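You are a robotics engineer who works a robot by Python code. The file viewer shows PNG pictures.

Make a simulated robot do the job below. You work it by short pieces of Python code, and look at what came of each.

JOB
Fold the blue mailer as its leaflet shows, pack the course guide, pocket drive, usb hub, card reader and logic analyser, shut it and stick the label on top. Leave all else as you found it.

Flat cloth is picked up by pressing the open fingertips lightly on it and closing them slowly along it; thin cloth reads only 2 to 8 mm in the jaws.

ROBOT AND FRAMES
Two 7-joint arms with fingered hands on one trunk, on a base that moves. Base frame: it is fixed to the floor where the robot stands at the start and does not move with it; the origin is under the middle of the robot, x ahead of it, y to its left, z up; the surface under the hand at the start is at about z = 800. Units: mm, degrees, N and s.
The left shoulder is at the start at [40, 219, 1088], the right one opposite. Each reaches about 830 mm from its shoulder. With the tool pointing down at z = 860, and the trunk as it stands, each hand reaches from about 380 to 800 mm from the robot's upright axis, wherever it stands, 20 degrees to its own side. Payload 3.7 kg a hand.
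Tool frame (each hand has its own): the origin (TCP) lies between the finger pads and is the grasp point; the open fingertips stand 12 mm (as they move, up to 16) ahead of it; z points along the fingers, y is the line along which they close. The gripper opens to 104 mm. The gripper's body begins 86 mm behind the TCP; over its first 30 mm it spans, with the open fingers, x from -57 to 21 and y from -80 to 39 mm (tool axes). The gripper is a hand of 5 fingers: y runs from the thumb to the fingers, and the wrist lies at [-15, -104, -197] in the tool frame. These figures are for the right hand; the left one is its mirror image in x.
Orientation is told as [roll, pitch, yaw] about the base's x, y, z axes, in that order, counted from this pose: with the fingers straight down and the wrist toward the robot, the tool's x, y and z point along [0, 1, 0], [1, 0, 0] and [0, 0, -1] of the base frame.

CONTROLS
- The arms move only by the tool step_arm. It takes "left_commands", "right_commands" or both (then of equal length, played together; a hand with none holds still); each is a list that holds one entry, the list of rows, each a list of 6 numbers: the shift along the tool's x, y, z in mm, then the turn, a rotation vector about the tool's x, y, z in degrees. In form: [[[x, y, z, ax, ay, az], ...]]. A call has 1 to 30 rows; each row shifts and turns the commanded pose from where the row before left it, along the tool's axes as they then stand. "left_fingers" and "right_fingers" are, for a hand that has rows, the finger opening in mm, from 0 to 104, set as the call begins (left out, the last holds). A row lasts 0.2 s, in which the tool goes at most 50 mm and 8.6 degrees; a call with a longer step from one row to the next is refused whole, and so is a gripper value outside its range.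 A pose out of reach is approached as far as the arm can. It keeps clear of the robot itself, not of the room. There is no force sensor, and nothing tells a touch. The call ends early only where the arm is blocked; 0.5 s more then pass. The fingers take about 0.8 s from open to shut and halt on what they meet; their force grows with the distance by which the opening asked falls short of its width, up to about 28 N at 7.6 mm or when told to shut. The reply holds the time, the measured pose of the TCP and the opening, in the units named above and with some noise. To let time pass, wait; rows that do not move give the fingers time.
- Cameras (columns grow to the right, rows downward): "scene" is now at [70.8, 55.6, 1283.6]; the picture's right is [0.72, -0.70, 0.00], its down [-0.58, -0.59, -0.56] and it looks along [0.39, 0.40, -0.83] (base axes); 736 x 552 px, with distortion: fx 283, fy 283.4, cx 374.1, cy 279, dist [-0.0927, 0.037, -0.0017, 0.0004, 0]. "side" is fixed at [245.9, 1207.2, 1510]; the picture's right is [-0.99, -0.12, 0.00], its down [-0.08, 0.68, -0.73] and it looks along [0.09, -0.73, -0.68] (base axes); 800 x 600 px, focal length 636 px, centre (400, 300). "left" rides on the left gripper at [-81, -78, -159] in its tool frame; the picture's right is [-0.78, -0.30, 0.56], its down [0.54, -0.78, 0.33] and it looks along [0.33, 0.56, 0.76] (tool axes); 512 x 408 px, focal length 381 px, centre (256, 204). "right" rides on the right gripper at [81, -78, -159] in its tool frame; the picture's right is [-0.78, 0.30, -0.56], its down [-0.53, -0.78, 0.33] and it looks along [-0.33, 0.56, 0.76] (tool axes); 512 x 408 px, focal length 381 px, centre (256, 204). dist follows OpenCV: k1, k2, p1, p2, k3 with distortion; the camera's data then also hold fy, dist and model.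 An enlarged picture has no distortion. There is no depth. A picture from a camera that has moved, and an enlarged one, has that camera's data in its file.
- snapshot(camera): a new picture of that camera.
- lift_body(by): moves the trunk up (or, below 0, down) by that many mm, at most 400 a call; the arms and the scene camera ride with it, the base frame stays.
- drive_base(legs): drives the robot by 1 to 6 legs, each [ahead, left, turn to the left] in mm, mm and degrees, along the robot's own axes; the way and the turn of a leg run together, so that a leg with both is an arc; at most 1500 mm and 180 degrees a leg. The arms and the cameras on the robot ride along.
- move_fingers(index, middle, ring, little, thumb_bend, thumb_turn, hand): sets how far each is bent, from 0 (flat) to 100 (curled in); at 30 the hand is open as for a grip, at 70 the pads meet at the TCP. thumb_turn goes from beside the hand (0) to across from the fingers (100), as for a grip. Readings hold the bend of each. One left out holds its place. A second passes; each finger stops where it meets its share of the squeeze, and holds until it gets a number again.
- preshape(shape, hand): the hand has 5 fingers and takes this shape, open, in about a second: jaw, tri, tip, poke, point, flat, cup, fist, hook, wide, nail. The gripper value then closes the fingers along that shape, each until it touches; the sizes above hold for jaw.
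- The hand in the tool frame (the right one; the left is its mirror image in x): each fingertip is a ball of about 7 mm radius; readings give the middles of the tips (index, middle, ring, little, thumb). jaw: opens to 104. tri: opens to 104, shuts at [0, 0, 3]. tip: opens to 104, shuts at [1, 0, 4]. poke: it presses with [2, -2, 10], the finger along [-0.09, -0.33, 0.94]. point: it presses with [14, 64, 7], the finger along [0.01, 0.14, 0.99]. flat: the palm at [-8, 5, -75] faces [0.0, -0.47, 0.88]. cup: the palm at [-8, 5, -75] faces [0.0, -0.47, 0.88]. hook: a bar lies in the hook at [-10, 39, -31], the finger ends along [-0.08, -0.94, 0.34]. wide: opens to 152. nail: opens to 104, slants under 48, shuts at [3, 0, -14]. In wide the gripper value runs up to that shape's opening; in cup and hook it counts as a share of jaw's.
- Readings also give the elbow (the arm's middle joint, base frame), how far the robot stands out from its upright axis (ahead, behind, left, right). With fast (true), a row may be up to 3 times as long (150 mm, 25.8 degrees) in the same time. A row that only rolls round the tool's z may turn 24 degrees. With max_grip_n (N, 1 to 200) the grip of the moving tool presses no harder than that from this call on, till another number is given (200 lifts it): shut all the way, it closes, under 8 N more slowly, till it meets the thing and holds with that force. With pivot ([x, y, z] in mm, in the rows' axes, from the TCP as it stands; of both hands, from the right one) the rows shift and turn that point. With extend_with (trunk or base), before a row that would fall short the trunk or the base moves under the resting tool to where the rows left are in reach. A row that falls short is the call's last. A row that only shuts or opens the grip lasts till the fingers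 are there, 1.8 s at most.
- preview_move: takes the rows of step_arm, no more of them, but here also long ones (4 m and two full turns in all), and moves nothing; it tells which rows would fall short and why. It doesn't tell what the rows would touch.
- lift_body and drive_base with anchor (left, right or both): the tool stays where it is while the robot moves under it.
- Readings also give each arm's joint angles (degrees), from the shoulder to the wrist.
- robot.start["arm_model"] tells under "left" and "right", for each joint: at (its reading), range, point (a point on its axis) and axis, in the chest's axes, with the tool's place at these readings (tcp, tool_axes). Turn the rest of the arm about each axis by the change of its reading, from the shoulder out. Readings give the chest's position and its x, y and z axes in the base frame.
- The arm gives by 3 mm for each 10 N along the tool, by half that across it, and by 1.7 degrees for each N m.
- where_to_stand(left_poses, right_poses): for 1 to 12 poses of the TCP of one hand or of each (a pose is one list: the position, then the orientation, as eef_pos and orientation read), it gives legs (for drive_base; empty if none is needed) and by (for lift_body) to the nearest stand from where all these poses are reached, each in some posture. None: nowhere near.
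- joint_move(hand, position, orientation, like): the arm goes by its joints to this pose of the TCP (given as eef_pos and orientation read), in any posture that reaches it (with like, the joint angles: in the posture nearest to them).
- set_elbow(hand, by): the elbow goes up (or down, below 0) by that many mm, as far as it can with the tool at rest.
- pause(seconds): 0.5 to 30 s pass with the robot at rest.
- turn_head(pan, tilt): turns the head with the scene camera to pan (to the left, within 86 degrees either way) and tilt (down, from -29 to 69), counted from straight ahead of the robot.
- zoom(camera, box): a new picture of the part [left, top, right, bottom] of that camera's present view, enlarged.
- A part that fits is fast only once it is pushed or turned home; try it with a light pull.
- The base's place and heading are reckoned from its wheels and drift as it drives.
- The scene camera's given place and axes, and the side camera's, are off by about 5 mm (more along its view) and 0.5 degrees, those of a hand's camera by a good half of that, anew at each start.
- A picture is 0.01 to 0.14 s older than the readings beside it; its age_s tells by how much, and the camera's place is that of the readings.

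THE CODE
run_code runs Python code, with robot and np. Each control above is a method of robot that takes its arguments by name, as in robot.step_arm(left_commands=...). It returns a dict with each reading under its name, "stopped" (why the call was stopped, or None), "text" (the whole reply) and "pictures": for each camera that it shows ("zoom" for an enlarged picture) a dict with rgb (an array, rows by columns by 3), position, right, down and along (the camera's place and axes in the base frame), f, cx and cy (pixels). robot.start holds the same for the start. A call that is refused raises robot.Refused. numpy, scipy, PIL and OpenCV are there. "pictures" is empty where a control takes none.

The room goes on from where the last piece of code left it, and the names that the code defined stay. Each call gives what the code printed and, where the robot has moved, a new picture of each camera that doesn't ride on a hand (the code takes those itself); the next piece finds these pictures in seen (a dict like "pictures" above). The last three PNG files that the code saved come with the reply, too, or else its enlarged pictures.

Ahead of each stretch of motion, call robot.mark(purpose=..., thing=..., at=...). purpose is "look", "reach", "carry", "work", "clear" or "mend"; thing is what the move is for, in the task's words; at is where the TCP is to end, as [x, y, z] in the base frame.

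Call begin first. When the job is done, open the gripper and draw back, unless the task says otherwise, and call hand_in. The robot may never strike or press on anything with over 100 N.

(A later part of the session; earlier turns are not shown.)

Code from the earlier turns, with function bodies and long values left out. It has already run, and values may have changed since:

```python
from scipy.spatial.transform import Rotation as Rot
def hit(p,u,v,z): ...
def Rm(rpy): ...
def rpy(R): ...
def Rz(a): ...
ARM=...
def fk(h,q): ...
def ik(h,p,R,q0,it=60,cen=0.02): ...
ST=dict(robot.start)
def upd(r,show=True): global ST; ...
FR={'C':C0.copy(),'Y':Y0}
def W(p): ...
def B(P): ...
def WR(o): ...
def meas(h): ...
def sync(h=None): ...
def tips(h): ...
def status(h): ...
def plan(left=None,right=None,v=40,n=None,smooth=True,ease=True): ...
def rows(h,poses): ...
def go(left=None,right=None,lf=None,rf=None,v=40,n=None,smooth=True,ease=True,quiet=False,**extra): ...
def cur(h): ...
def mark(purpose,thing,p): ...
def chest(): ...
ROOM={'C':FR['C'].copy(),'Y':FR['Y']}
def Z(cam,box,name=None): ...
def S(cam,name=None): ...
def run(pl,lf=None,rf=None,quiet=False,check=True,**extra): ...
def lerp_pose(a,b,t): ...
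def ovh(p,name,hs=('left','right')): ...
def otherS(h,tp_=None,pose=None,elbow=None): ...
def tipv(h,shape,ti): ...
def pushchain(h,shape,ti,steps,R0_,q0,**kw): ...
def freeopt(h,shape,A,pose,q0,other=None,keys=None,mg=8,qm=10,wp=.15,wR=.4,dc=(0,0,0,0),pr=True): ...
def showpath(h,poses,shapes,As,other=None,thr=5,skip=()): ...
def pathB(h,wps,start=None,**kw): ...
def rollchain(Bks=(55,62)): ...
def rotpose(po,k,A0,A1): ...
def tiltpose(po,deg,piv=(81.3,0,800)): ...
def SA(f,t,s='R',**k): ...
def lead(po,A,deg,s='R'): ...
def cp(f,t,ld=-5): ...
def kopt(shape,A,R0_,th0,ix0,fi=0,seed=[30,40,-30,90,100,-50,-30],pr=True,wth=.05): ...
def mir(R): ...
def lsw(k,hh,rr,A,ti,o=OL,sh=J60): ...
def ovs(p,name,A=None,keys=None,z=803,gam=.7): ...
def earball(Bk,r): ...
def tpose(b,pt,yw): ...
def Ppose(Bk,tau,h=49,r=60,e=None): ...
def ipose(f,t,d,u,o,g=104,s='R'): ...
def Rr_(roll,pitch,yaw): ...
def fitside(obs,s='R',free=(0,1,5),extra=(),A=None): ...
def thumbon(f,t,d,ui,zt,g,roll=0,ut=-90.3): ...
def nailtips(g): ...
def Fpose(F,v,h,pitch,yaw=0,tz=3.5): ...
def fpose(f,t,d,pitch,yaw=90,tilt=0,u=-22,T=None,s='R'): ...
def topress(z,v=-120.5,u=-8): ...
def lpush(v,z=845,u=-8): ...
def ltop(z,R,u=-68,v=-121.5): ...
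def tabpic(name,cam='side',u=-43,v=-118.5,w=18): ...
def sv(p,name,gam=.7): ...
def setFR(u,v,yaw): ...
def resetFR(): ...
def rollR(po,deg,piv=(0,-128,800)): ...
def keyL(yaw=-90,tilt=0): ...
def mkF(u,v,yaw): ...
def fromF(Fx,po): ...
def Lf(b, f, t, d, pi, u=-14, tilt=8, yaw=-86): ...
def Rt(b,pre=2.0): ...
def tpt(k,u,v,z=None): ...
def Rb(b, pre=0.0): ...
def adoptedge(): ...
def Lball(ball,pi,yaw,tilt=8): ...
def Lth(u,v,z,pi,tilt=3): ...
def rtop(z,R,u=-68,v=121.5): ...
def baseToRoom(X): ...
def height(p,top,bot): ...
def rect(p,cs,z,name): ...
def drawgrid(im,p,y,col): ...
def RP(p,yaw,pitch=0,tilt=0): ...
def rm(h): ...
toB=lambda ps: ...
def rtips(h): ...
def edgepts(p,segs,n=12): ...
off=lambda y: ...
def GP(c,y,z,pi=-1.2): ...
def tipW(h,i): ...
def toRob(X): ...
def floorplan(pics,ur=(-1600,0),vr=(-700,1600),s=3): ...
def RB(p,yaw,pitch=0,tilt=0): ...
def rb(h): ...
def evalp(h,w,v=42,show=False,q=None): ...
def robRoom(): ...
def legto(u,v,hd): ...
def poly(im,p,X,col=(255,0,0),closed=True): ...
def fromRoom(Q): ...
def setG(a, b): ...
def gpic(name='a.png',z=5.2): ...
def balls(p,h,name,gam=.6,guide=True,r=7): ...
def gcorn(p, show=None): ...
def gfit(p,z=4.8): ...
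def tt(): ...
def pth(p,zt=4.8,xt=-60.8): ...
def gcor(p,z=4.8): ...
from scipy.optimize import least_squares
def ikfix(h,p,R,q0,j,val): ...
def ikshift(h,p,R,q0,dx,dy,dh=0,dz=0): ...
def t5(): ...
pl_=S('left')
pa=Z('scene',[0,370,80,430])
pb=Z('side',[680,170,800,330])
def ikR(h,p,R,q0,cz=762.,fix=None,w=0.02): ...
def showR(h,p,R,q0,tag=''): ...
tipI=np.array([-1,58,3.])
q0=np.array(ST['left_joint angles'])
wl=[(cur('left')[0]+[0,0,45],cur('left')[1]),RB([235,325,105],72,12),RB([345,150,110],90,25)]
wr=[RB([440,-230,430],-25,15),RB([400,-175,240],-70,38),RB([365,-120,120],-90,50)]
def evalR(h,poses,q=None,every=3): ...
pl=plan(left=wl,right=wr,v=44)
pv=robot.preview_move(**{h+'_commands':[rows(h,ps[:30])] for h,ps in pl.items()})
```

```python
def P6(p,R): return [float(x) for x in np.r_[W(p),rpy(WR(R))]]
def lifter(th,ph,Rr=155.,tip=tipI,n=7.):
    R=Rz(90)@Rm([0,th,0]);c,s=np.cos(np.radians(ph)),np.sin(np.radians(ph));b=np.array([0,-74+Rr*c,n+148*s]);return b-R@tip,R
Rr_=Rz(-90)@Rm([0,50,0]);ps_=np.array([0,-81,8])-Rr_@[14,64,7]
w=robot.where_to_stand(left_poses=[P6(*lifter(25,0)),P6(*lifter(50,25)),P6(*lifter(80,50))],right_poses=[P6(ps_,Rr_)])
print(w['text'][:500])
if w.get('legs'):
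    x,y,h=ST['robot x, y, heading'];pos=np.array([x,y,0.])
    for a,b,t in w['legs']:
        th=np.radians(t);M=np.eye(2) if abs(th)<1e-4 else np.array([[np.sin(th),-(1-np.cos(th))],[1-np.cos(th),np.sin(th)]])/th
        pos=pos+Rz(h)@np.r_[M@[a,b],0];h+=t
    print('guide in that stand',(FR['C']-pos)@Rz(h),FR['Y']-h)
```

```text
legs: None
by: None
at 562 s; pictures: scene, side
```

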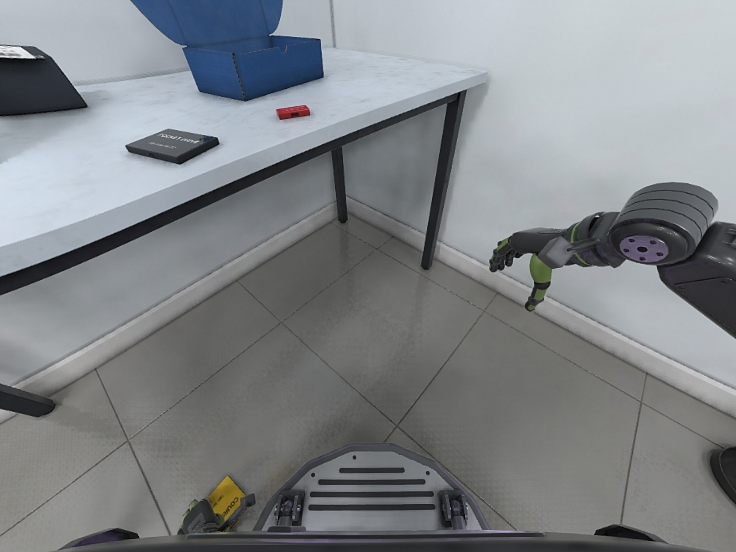

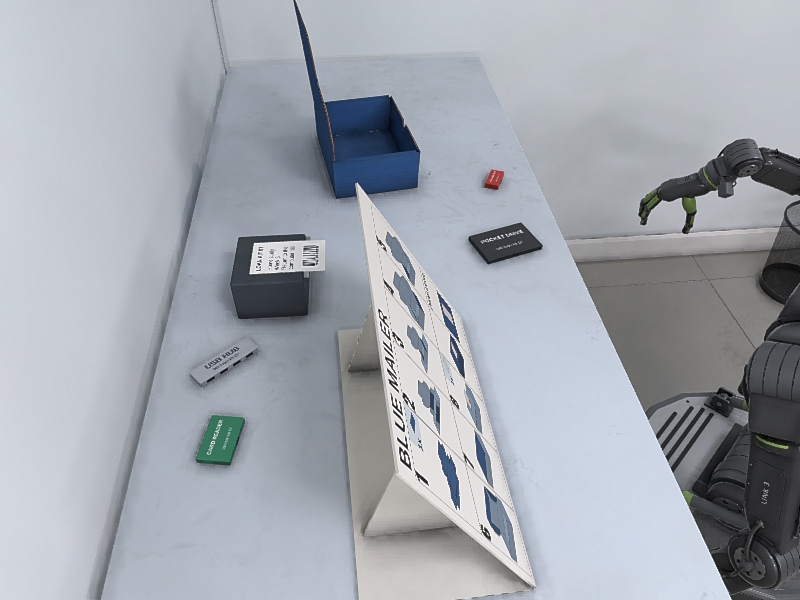

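```python
def asRob(pose,xg,yg):
    x,y,h=ST['robot x, y, heading'];return (Rz(h)@(np.array(pose[0])+[xg,yg,0])+[x,y,0],Rz(h)@pose[1])
for xg,yg in[(332,50),(345,50),(345,70)]:
    L=[pl['left'][i] for i in(3,6,9,12,16)]+[asRob(lifter(25,0),xg,yg),asRob(lifter(25,0),xg,yg),asRob(lifter(50,25),xg,yg),asRob(lifter(80,50),xg,yg)]
    Rg=[pl['right'][i] for i in(3,6,9,12,16)]+[pl['right'][16]]+[asRob((ps_,Rr_),xg,yg)]*3
    pv=robot.preview_move(left_commands=[rows('left',L)],right_commands=[rows('right',Rg)]);print(xg,yg,pv['text'][:420],'\n')
```

```text
332 50 every row is in reach
left fingertips at the last pose, as now bent (base frame): [[-112.0, 221.0, 127.0], [-125.0, 233.0, 126.0], [-136.0, 245.0, 127.0], [-138.0, 268.0, 130.0], [-127.0, 212.0, 226.0]]
right fingertips at the last pose, as now bent (base frame): [[-179.0, 153.0, 24.0], [-192.0, 163.0, 24.0], [-207.0, 171.0, 26.0], [-227.0, 170.0, 34.0], [-147.0, 205.0, 97.0]] 

345 50 every row is in reach
left fingertips at the last pose, as now bent (base frame): [[-102.0, 213.0, 127.0], [-115.0, 225.0, 126.0], [-126.0, 237.0, 127.0], [-128.0, 260.0, 130.0], [-117.0, 204.0, 226.0]]
right fingertips at the last pose, as now bent (base frame): [[-168.0, 145.0, 24.0], [-182.0, 155.0, 24.0], [-197.0, 163.0, 26.0], [-217.0, 162.0, 34.0], [-136.0, 197.0, 97.0]] 

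345 70 every row is in reach
left fingertips at the last pose, as now bent (base frame): [[-90.0, 229.0, 127.0], [-103.0, 241.0, 126.0], [-114.0, 253.0, 127.0], [-116.0, 276.0, 130.0], [-104.0, 220.0, 226.0]]
right fingertips at the last pose, as now bent (base frame): [[-156.0, 161.0, 24.0], [-170.0, 171.0, 24.0], [-185.0, 179.0, 26.0], [-205.0, 178.0, 34.0], [-124.0, 213.0, 97.0]]
at 562 s; pictures: scene, side
```

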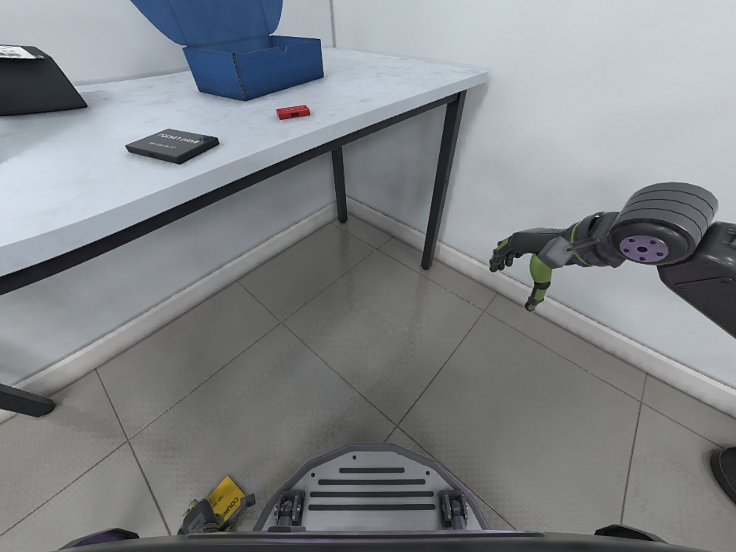

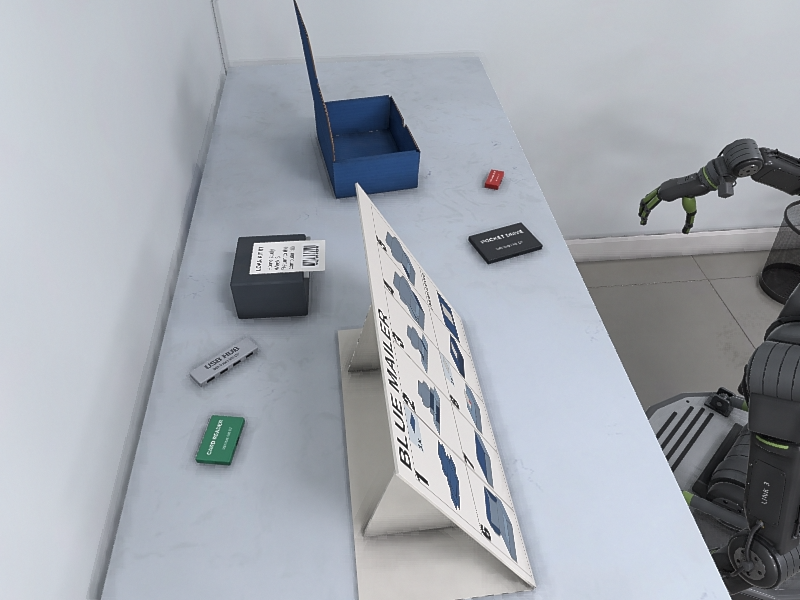

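```python
robot.mark(purpose='mend',thing='course guide',at=[float(x) for x in np.round(W([0,80,110]),1)])
run(pl,check=False,max_grip_n=200)
r=upd(robot.preshape(shape='tip',hand='left'));r=upd(robot.preshape(shape='point',hand='right'))
print(ST['left_fingertips'],ST['left_finger_gap'],ST['right_fingertips'])
gr=baseToRoom(FR['C'])[0];hd=FR['Y']-ROOM['Y'];c=gr-Rz(hd)@[340,62,0];leg=legto(c[0],c[1],hd);print(c,hd,leg)
r=upd(robot.drive_base(legs=[leg]));sync();print(ST['robot x, y, heading'],toRob(FR['C']),FR['Y']-ST['robot x, y, heading'][2]);status('left');status('right')
p=S('left');balls(p,'left','a.png');p=S('right');balls(p,'right','b.png')
```

```text
left: tcp[ -91.6 -337.4  110.6] rpy[-0.1 24.9 34.6] d(meas-cmd)[-1.7 -0.2  0.6] dang[-0.  -0.1 -0.4] gap 90.7 q[  5.   8. -29.  69.  -2. -76. 118.] elbow[-158.  -67.  450.]
   index [ -50.3 -316.4   84.3] mid [ -59.6 -301.8   84.7] thumb [-132.9 -365.7  130.7] | tool [-6.2, 52.7, 4.5] [0.2, -53.8, 2.8]
right: tcp[-296.6 -508.3  118.7] rpy[   0.    50.1 -144.9] d(meas-cmd)[ 2.9  0.4 -1.3] dang[ 0.1 -0.1  0.1] gap 78.2 q[ 12.  18. -40.  64.  38. -59. 110.] elbow[-594. -417.  470.]
   index [-314.8 -528.1   79.8] mid [-325.3 -514.3   80.4] thumb [-270.3 -490.   153.7] | tool [5.7, 46.7, 4.8] [0.2, -47.4, 2.1]
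[[1.0, 58.3, 2.3], [8.7, -3.7, -47.7], [24.4, -7.1, -54.9], [36.9, -7.7, -61.9], [0.3, -59.9, 2.1]] 98.0 [[14.3, 68.8, -3.2], [-9.8, -7.8, -53.2], [-24.8, -10.3, -59.1], [-38.4, -11.5, -60.5], [19.0, 32.2, -26.9]]
[-692.5  530.3    0. ] 4.761681168885165 [27.519260200636662, 106.77462243694244, 54.955016564135406]
[-386.3, 458.6, 21.1] [[351.2  43.4   0. ]] -3.444983435864593
left: tcp[ -9.3 104.3 111.5] rpy[-0.3 24.9 92.7] d(meas-cmd)[0. 0. 0.] dang[-0.  0. -0.] gap 98.0 q[  5.   8. -29.  69.  -2. -76. 118.] elbow[-276.  190.  453.]
   index [-12.8 156.1  84.9] mid [-19.  120.6 156.3] thumb [ -6.9  49.2 134.8] | tool [1.0, 58.3, 2.3] [0.3, -59.9, 2.1]
right: tcp[  28.5 -158.8  118.2] rpy[  0.   50.  -86.7] d(meas-cmd)[0. 0. 0.] dang[0. 0. 0.] gap 96.1 q[ 12.  18. -40.  64.  38. -59. 110.] elbow[-208. -364.  469.]
   index [  43.4 -197.9   70.7] mid [  21.3 -199.1  160.4] thumb [  48.5 -198.1  111.9] | tool [12.6, 62.0, 0.0] [17.7, 30.8, -26.9]
at 572 s; pictures: scene, side, a.png, b.png
```

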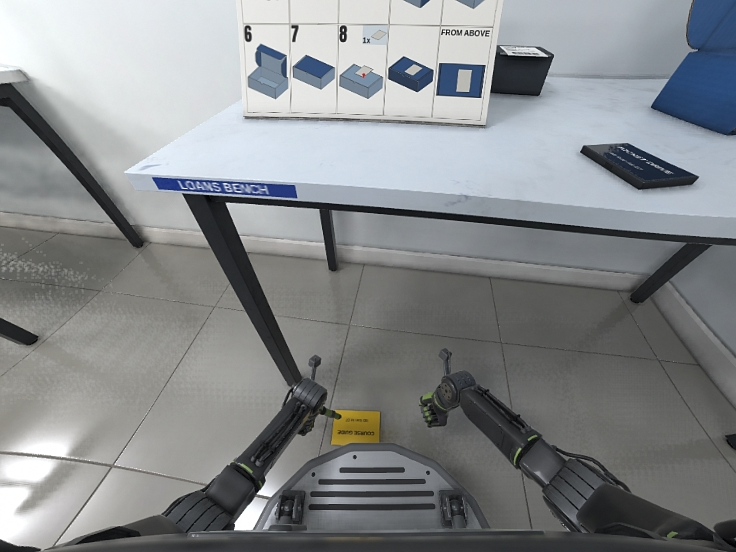

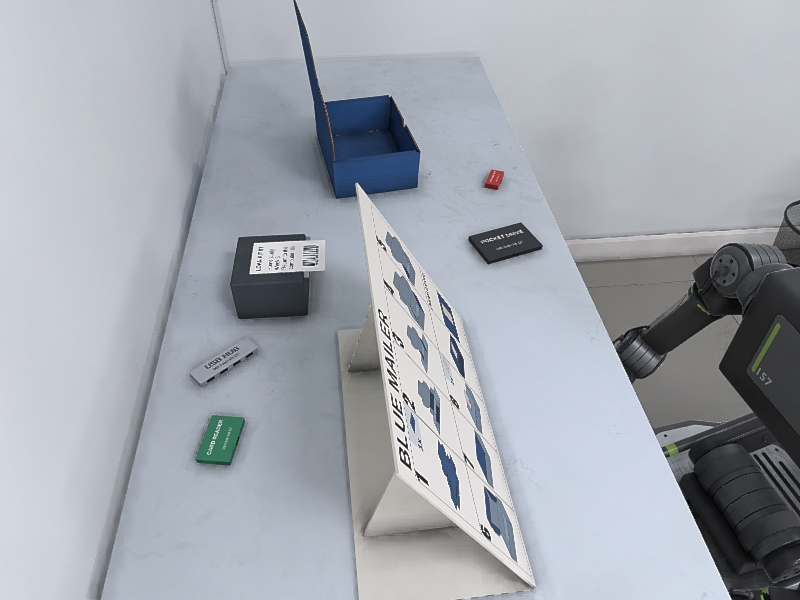

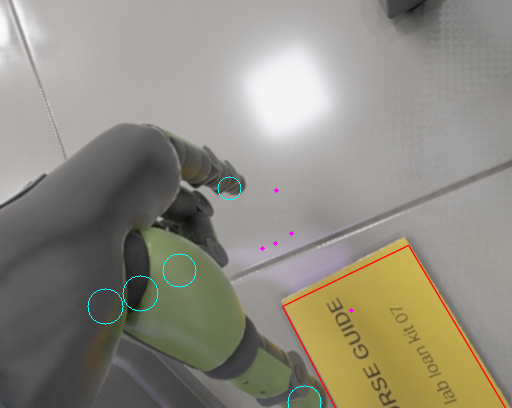

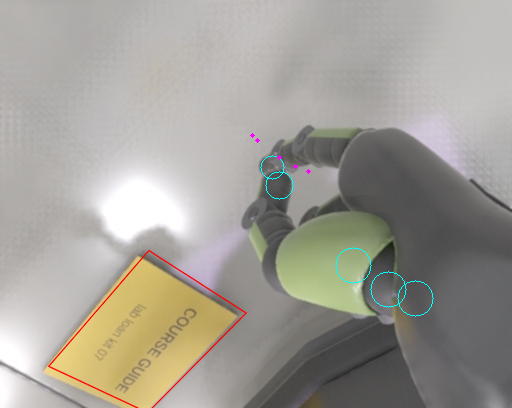

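```python
def gc4(p,z=4.8):
    c=gcorn(p);Q=np.array([B(hit(p,u,v,z)) for u,v in c])
    return {k:np.round(Q[np.argmax(sx*Q[:,0]+sy*Q[:,1])][:2],1) for k,sx,sy in(('far-left',1,1),('far-right',1,-1),('near-left',-1,1),('near-right',-1,-1))}
pL=Z('left',[260,210,500,402]);print('L',gc4(pL))
pR=Z('right',[30,230,254,408]);print('R',gc4(pR))
pS=Z('scene',[310,390,410,465]);print('S',gc4(pS));sv(pS,'c.png')
pa=Z('left',[360,0,460,80]);sv(pa,'a.png',.6)
pb=Z('scene',[250,330,350,405]);sv(pb,'b.png',.6)
```

```text
L {'far-left': array([53. , 79.8]), 'far-right': array([ 51.8, -39. ]), 'near-left': array([-51.4,  78.1]), 'near-right': array([-50.8,  -5.2])}
R {'far-left': array([52.4, 83.9]), 'far-right': array([ 55.9, -63.5]), 'near-left': array([-51.9,  67.6]), 'near-right': array([-48.2, -66.3])}
S {'far-left': array([49. , 82.1]), 'far-right': array([ 51.9, -65.1]), 'near-left': array([-55.2,  80.1]), 'near-right': array([-41.2, -67.5])}
at 575 s; pictures: c.png, a.png, b.png
```

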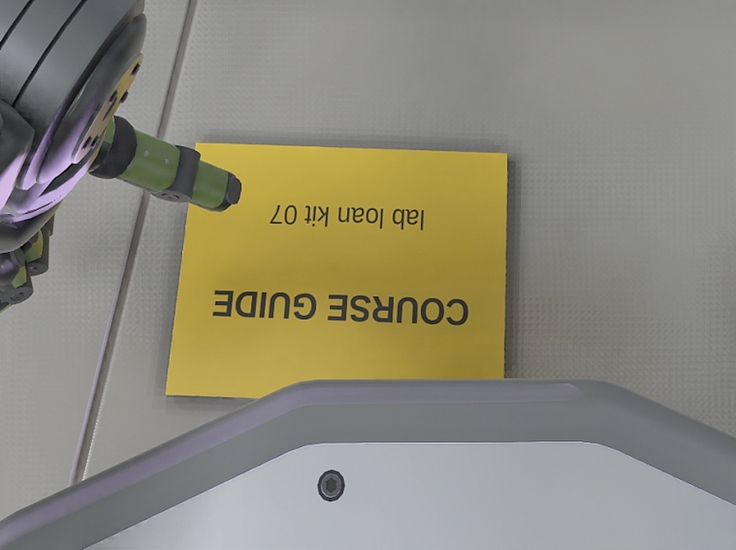

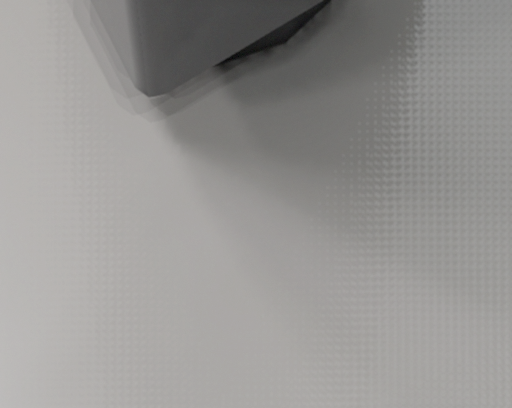

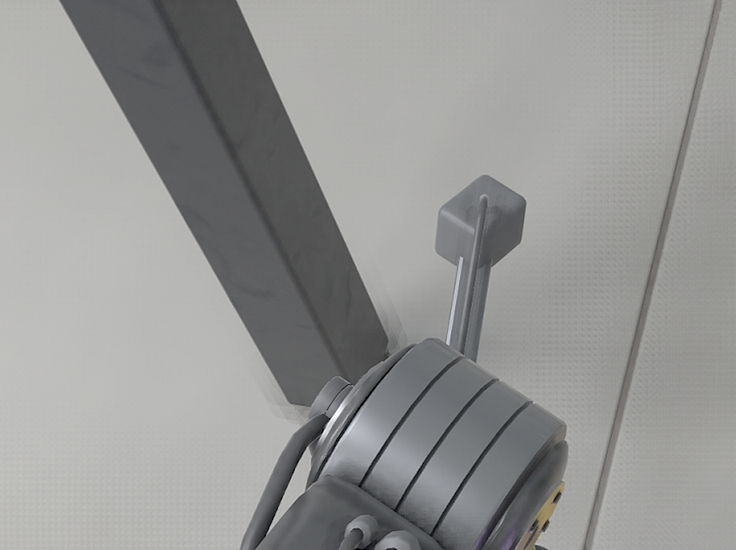

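```python
FR['C']=W([2,7,0]);FR['Y']+=1.1;print(toRob(FR['C']),FR['Y']-ST['robot x, y, heading'][2])
lg=B(hit(pa,148,95,12));print('leg corner',lg,B(hit(pb,290,403,12)),B(hit(pb,388,345,12)))
tipI=np.array([1,58.3,2.3])
for th,ph in[(25,0),(50,25),(70,45),(80,50),(85,55)]:
    p,R=lifter(th,ph,tip=tipI);print(th,'cam',np.round(p+R@[-81,-78,-159]),'wrist',np.round(p+R@[15,-104,-197]),'thumb',np.round(p+R@[0,-60,2]))
print(ST['right_fingertips'])
```

```text
[[353.6  50.3   0. ]] -2.3449834358645916
leg corner [119.5 203.9  12. ] [118.6 243.6  12. ] [148.9 201.9  12. ]
25 cam [ 82.  26. 211.] wrist [-14.  18. 256.] thumb [  1. -26.  57.]
50 cam [ 82. 102. 278.] wrist [-14. 115. 322.] thumb [  1.  -9. 160.]
70 cam [ 82. 141. 295.] wrist [-14. 167. 332.] thumb [  1.  -5. 223.]
80 cam [ 82. 161. 283.] wrist [-14. 194. 315.] thumb [  1.   5. 237.]
85 cam [ 82. 164. 278.] wrist [-14. 199. 307.] thumb [  1.   5. 246.]
[[12.6, 62.0, 0.0], [-9.5, -6.8, -57.6], [-24.9, -10.5, -62.9], [-36.2, -9.3, -66.5], [17.7, 30.8, -26.9]]
at 575 s; pictures: none, as the robot has not moved
```

```python
tipR=np.array([12.6,62,0.])
def Lp(y,z,th,x=0.,tip=None):
    R=Rz(90)@Rm([0,th,0]);return np.array([x,y,z])-R@(tipI if tip is None else tip),R
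def Rp(y,z,th=50,x=0.):
    R=Rz(-90)@Rm([0,th,0]);return np.array([x,y,z])-R@tipR,R
def t2():
    a=tips('left');b=tips('right')
    print('t',ST['time_s'],'L idx',np.round(a[0],1),'tool',ST['left_fingertips'][0],'d',np.round(B(meas('left')[0])-cur('left')[0],1),'| R idx',np.round(b[0],1),'tool',ST['right_fingertips'][0],'d',np.round(B(meas('right')[0])-cur('right')[0],1),'gap',ST['left_finger_gap'])
mark('mend','course guide',Lp(85,7,25)[0])
go(left=[Lp(112,50,25,x=-4),Lp(88,15,25)],right=[Rp(-125,45,x=10),Rp(-86,15)],v=30,quiet=True);t2();status('left');status('right')
pL=Z('left',[180,100,480,340]);balls(pL,'left','a.png');print('L',gc4(pL))
pR=Z('right',[100,100,400,340]);balls(pR,'right','b.png');print('R',gc4(pR))
```

```text
t 576.3 L idx [ 0.9 90.2 13.3] tool [1.0, 58.3, 2.3] d [ 0.7  2.2 -1.7] | R idx [ -0.  -87.4  14.8] tool [12.6, 62.0, 0.0] d [-0.2 -1.6 -0.1] gap 98.0
left: tcp[ 1.7 38.3 40. ] rpy[-0.1 25.  89.8] d(meas-cmd)[ 0.7  2.2 -1.7] dang[-0.  -0.1 -0.1] gap 98.0 q[ 19.  -5. -39.  30.  -2. -55. 127.] elbow[-197.  123.  473.]
   index [ 0.9 90.2 13.3] mid [-7.  55.1 84.8] thumb [  1.3 -16.9  63.4] | tool [1.0, 58.3, 2.3] [0.3, -59.9, 2.1]
right: tcp[-12.8 -47.7  62.4] rpy[  0.2  50.2 -89.8] d(meas-cmd)[-0.2 -1.6 -0.1] dang[ 0.2 -0.1  0.1] gap 96.1 q[ 14.  -0. -43.  42.  27. -46. 117.] elbow[-209. -264.  460.]
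   index [ -0.  -87.4  14.8] mid [-22.3 -87.6 104.5] thumb [  5.  -88.1  56. ] | tool [12.6, 62.0, 0.0] [17.7, 30.8, -26.9]
L {'far-left': array([52.6, 71.3]), 'far-right': array([ 52.4, -38.7]), 'near-left': array([-40.6,  63.4]), 'near-right': array([-32.5,   0.2])}
R {'far-left': array([22.6, 74.7]), 'far-right': array([ 53.3, -73. ]), 'near-left': array([-51.6,  42.3]), 'near-right': array([ -2.8, -73.3])}
at 577 s; pictures: scene, side, a.png, b.png
```

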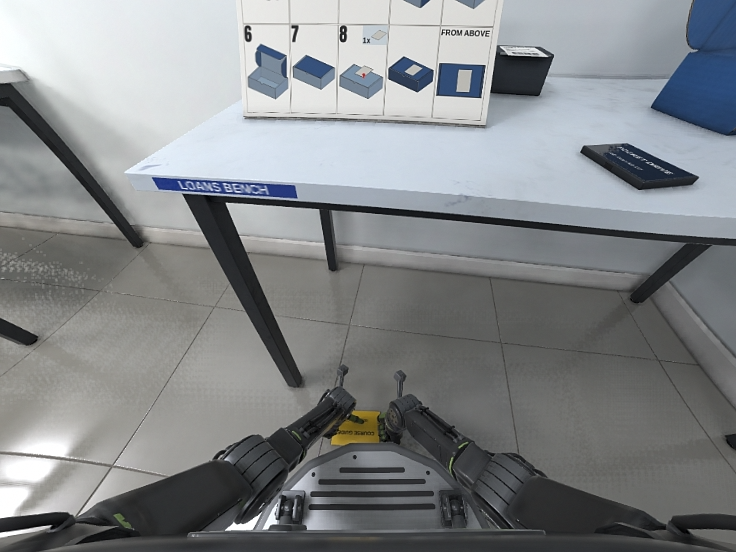

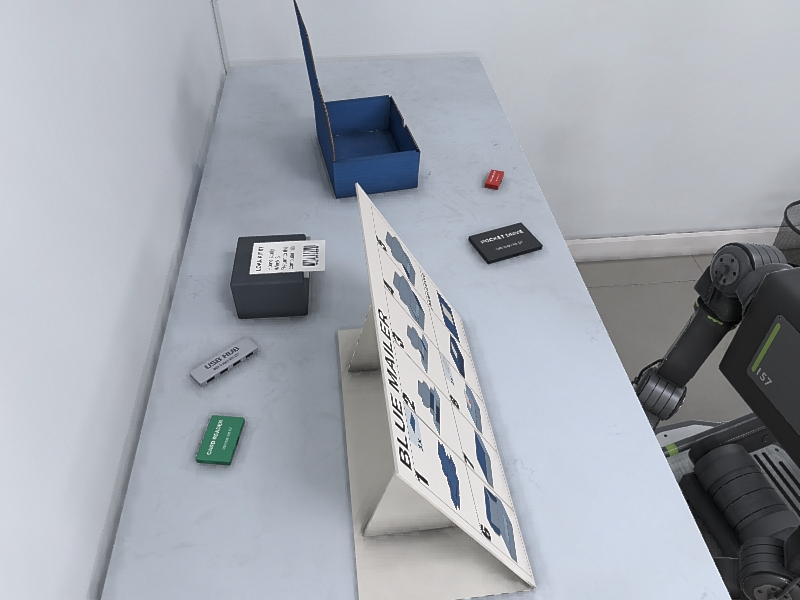

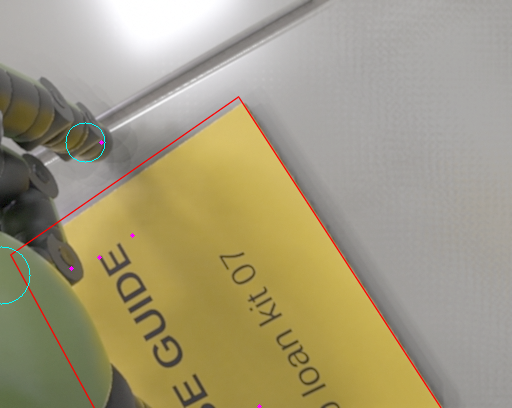

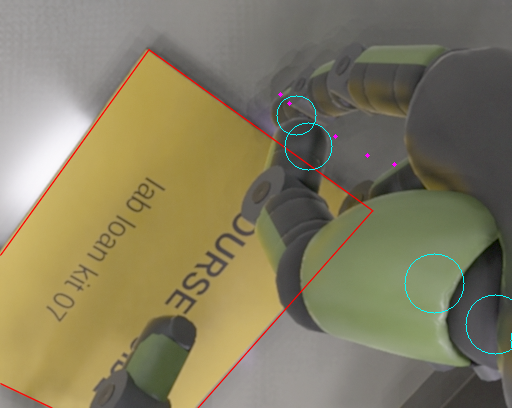

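```python
go(left=[Lp(79,11.5,25),Lp(77,8.0,25)],right=[Rp(-80,10.5),Rp(-78.5,7.0)],n=4,quiet=True);t2()
pL=Z('left',[180,130,300,226]);balls(pL,'left','a.png');print('L',gc4(Z('left',[180,100,480,340]))['far-left'])
pR=Z('right',[200,110,340,222]);balls(pR,'right','b.png');print('R',gc4(Z('right',[100,100,400,340]))['far-right'])
```

```text
t 580.2 L idx [ 4.4 77.7  8.5] tool [-0.8, 58.5, 2.3] d [2.5 0.5 0.6] | R idx [  1.1 -80.5   8.7] tool [12.9, 61.2, 0.9] d [ 0.6 -2.9  1.4] gap 98.0
L [51.6 71.2]
R [ 53.9 -74.4]
at 581 s; pictures: scene, side, a.png, b.png
```

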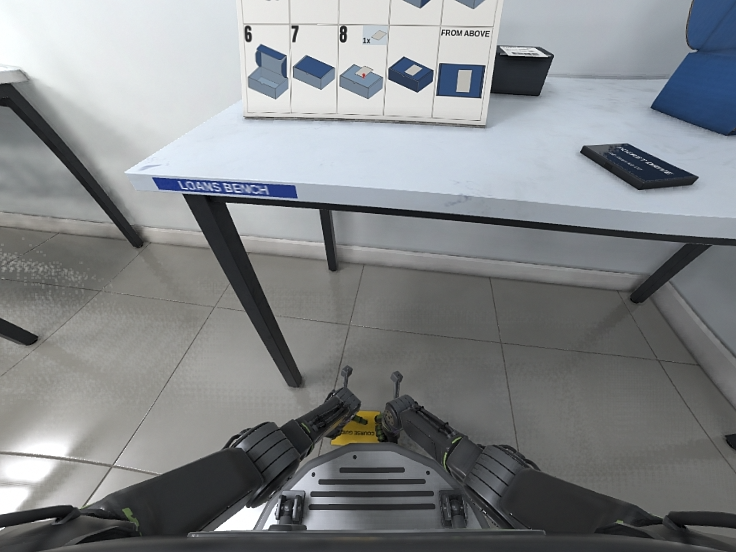

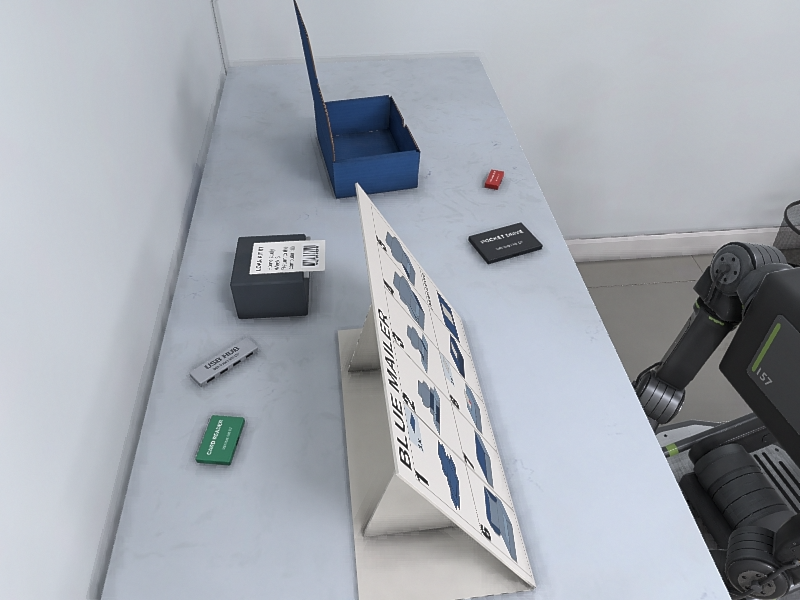

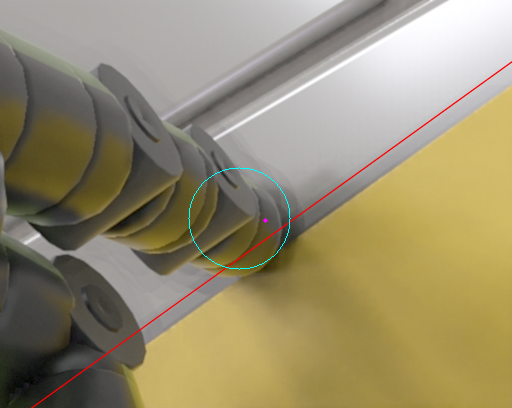

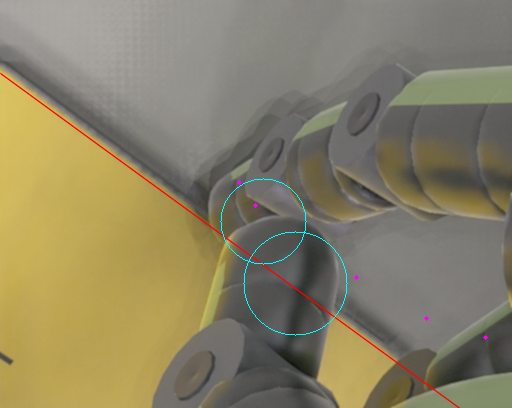

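```python
mark('mend','course guide',Lp(70,8,25)[0])
go(left=[Lp(69.5,7.6,26)],n=4,quiet=True,check=False);t2()
pL=Z('left',[180,130,300,226]);balls(pL,'left','a.png');print('L',gc4(Z('left',[180,100,480,340]))['far-left'])
pR=Z('right',[200,110,340,222]);balls(pR,'right','b.png');print('R',gc4(Z('right',[100,100,400,340]))['far-right'])
```

```text
t 582.0 L idx [ 3.9 71.4  9.3] tool [-0.3, 54.7, 2.7] d [ 2.5  4.9 -0.2] | R idx [  1.4 -79.6   7.1] tool [14.4, 61.7, 1.0] d [-0.5 -1.9  0.3] gap 95.9
L [53.8 69.6]
R [ 54.  -76.3]
at 583 s; pictures: scene, side, a.png, b.png
```

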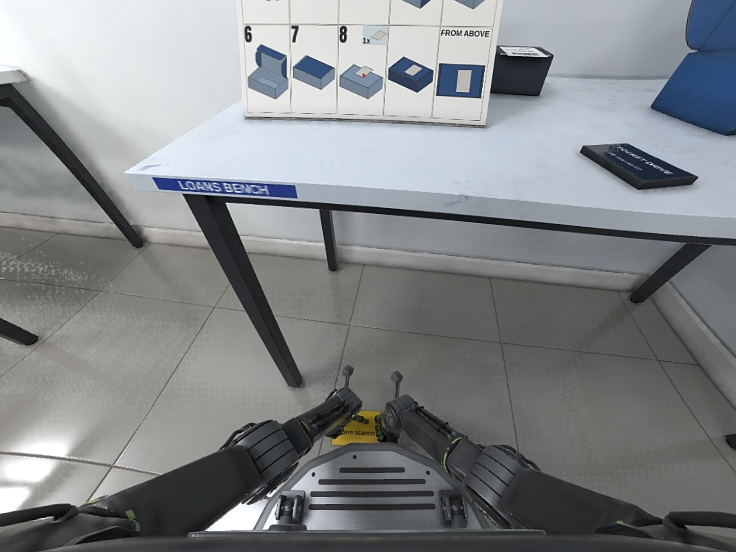

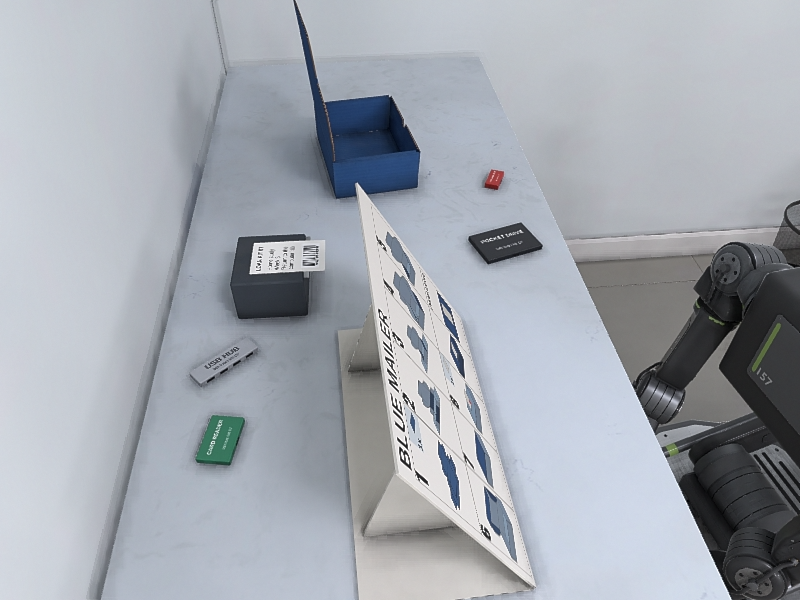

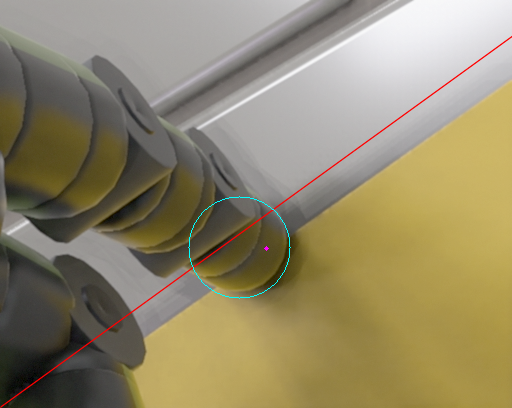

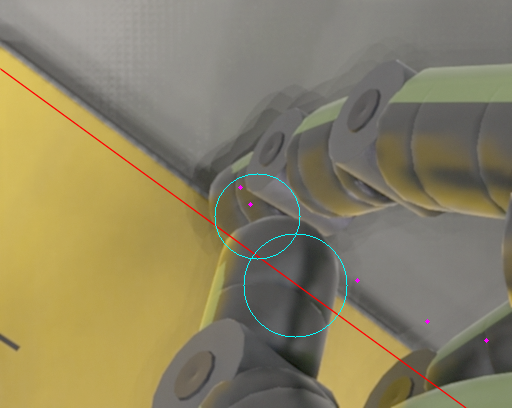

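```python
go(left=[Lp(76,12,25),Lp(82,10,25),Lp(82,6.3,25)],n=5,quiet=True,check=True);t2()
pL=Z('left',[180,130,300,226]);balls(pL,'left','a.png');print('L',gc4(Z('left',[180,100,480,340]))['far-left'])
pR=Z('right',[0,200,200,360]);balls(pR,'left','b.png');status('left')
```

```text
t 586.2 L idx [ 2.  71.5 11. ] tool [1.3, 46.2, 4.8] d [2.  1.4 1.7] | R idx [  0.9 -80.9   7. ] tool [13.8, 63.0, -0.2] d [-0.5 -1.5  0.5] gap 89.6
L [52.1 68.7]
left: tcp[ 3.  31.5 34.7] rpy[-0.4 24.7 89.6] d(meas-cmd)[2.  1.4 1.7] dang[ 0.3 -0.4 -0.2] gap 89.6 q[ 26.  -5. -63.  21.  18. -50. 134.] elbow[-173.  113.  485.]
   index [ 2.  71.5 11. ] mid [-5.9 48.1 79.5] thumb [  2.4 -23.8  57.8] | tool [1.3, 46.2, 4.8] [0.3, -59.9, 2.1]
at 586 s; pictures: scene, side, a.png, b.png
```

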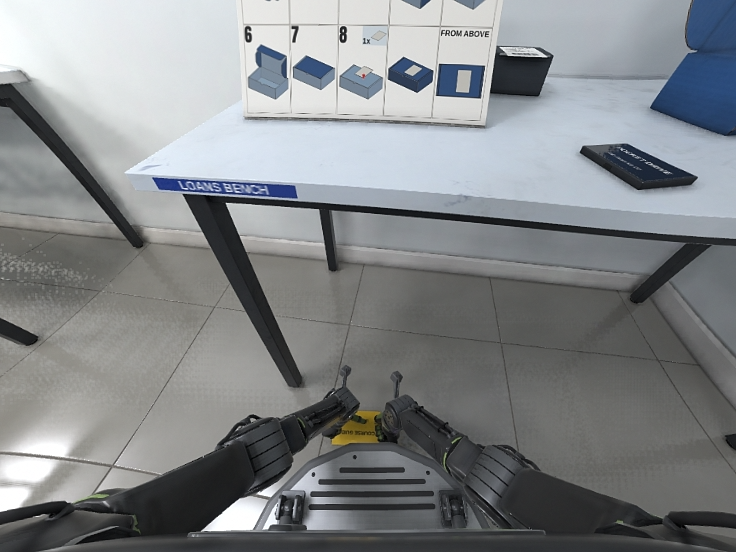

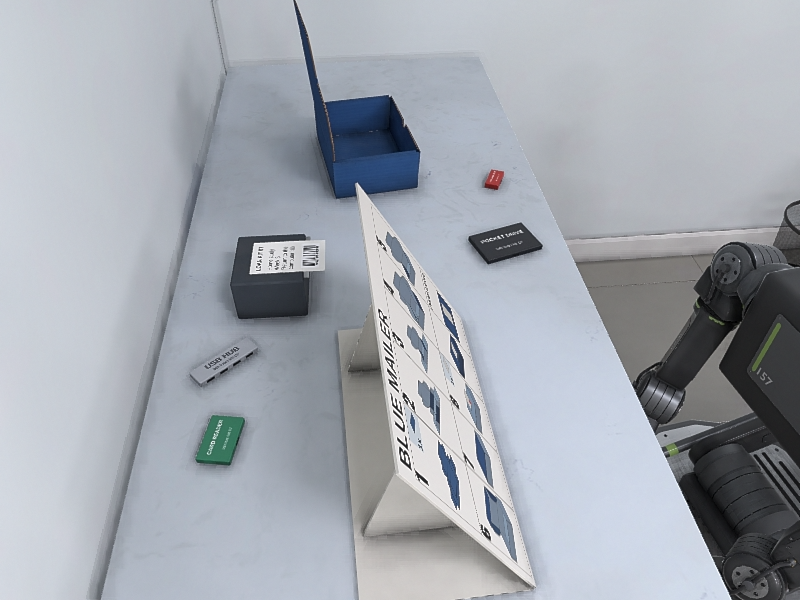

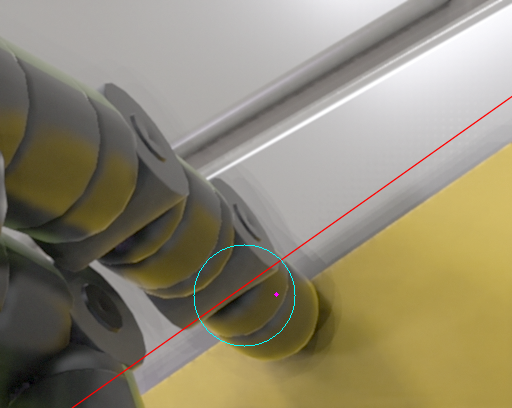

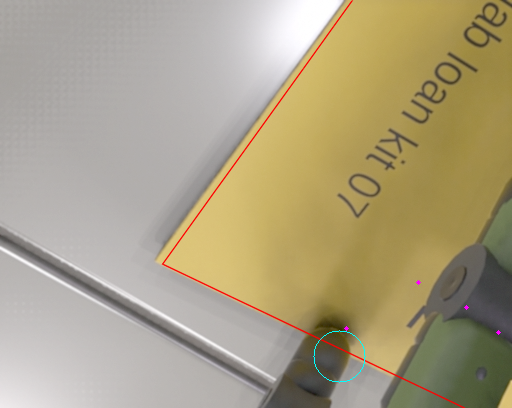

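```python
go(left=[Lp(80,21,25)],n=3,quiet=True,check=False);t2()
pL=Z('left',[180,130,300,226]);balls(pL,'left','a.png');print('L',gc4(Z('left',[180,100,480,340]))['far-left'])
pR=Z('right',[0,200,200,360]);balls(pR,'left','b.png')
```

```text
t 589.5 L idx [ 0.7 83.  19.5] tool [0.1, 59.2, 2.0] d [-0.3  2.2 -1.2] | R idx [  1.7 -80.8   8.4] tool [14.3, 61.7, -0.8] d [-0.2 -1.7  0.4] gap 92.8
L [53.9 70.9]
at 590 s; pictures: scene, side, a.png, b.png
```

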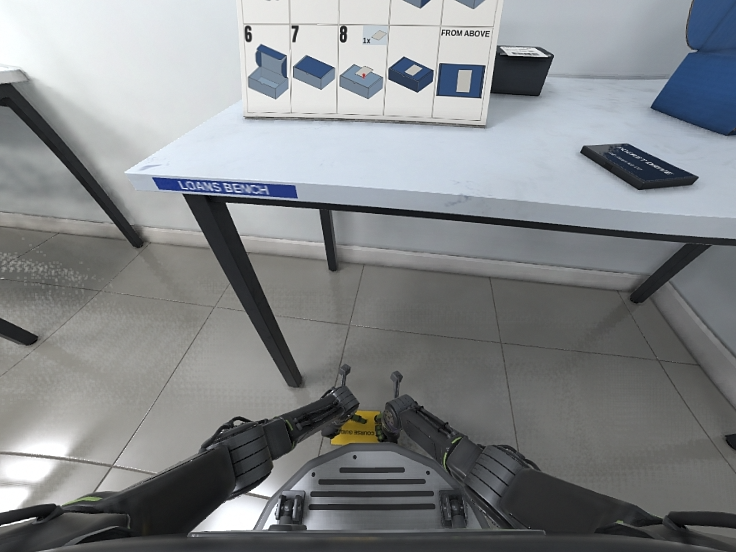

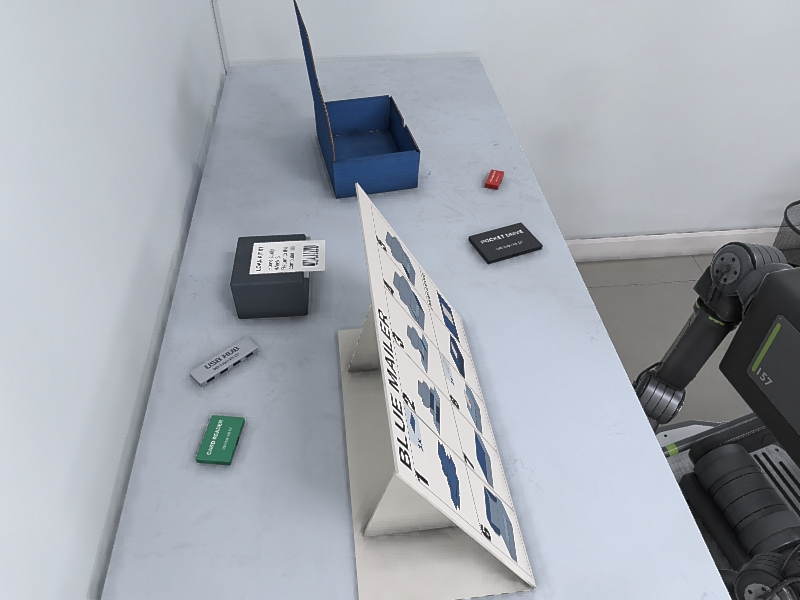

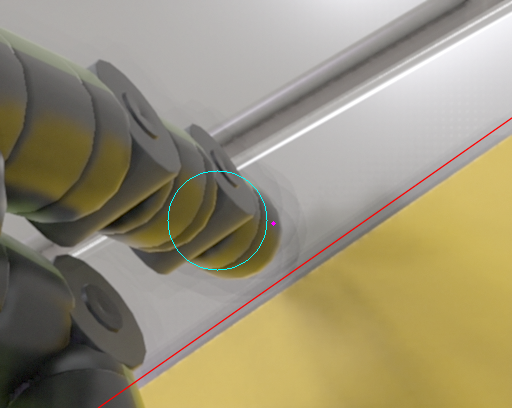

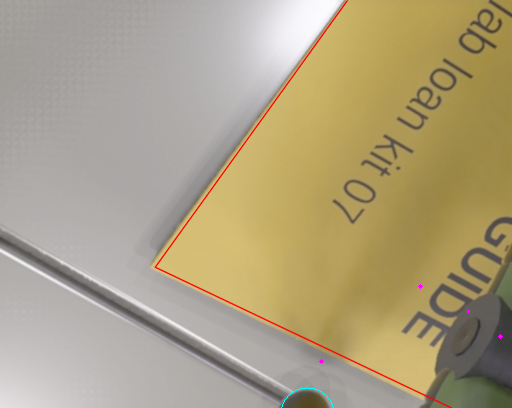

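```python
go(left=[Lp(81.5,13,25),Lp(81.5,7.5,25)],n=4,quiet=True,check=True);t2()
pL=Z('left',[180,130,300,226]);balls(pL,'left','a.png');print('L',gc4(Z('left',[180,100,480,340]))['far-left'])
pR=Z('right',[60,300,180,396]);balls(pR,'left','b.png')
```

```text
t 593.0 L idx [ 1.8 81.5  8.5] tool [0.3, 58.1, 2.1] d [0.9 0.2 0.8] | R idx [  1.5 -80.8   8.1] tool [14.3, 61.7, -0.8] d [-0.3 -1.7  0.2] gap 93.1
L [53.9 70.6]
at 593 s; pictures: scene, side, a.png, b.png
```

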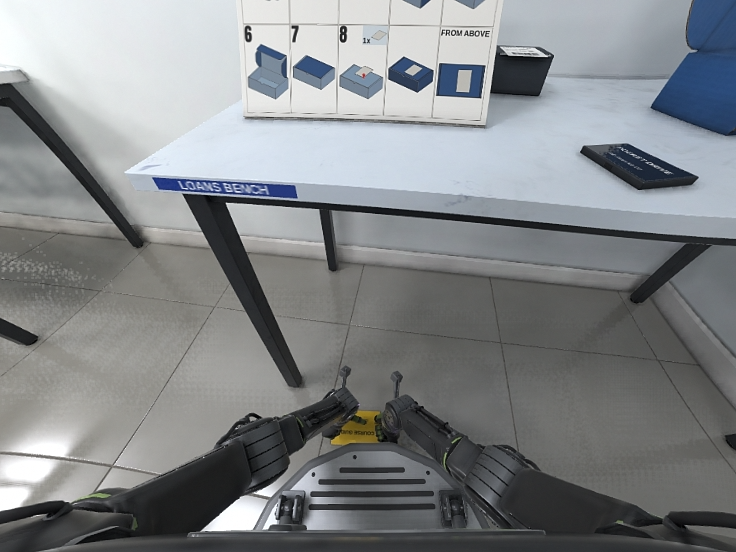

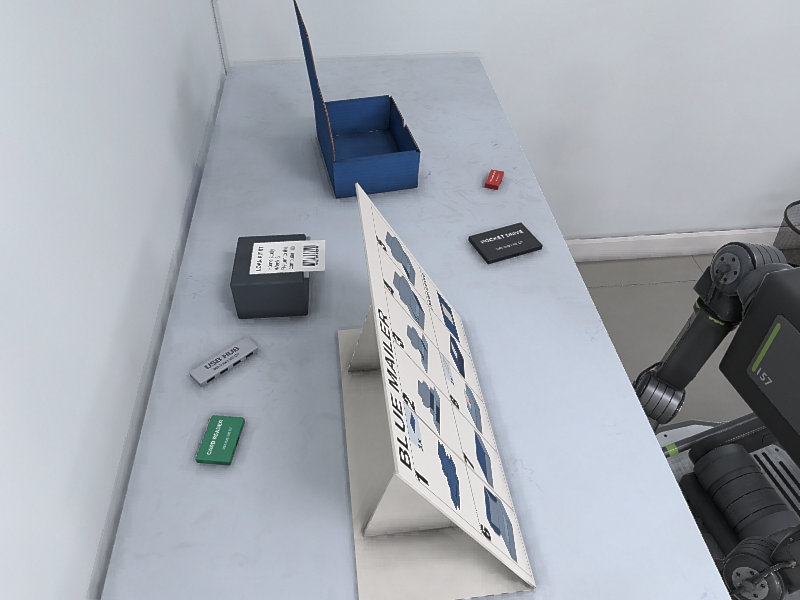

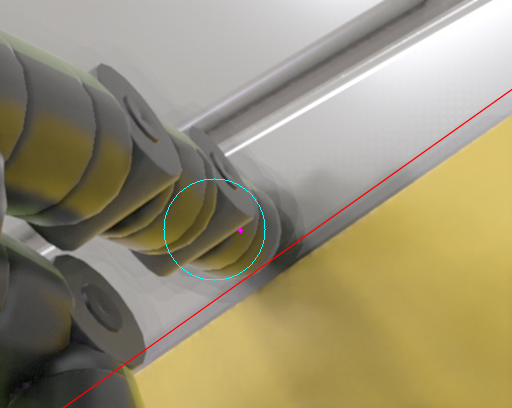

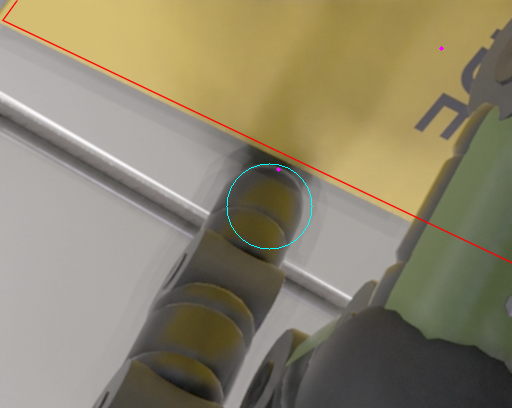

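```python
go(left=[Lp(81,5.0,25)],n=2,quiet=True,check=True);t2()
pL=Z('left',[180,130,300,226]);balls(pL,'left','a.png');print('L',gc4(Z('left',[180,100,480,340]))['far-left'])
pR=Z('right',[60,300,180,396]);balls(pR,'left','b.png')
```

```text
t 596.0 L idx [ 1.8 78.8  6.7] tool [1.0, 55.6, 2.6] d [1.6 0.1 0.4] | R idx [  0.6 -81.8   8.9] tool [14.0, 63.0, -0.9] d [-0.9 -1.9  2. ] gap 100.2
L [53.6 69.2]
at 596 s; pictures: scene, side, a.png, b.png
```

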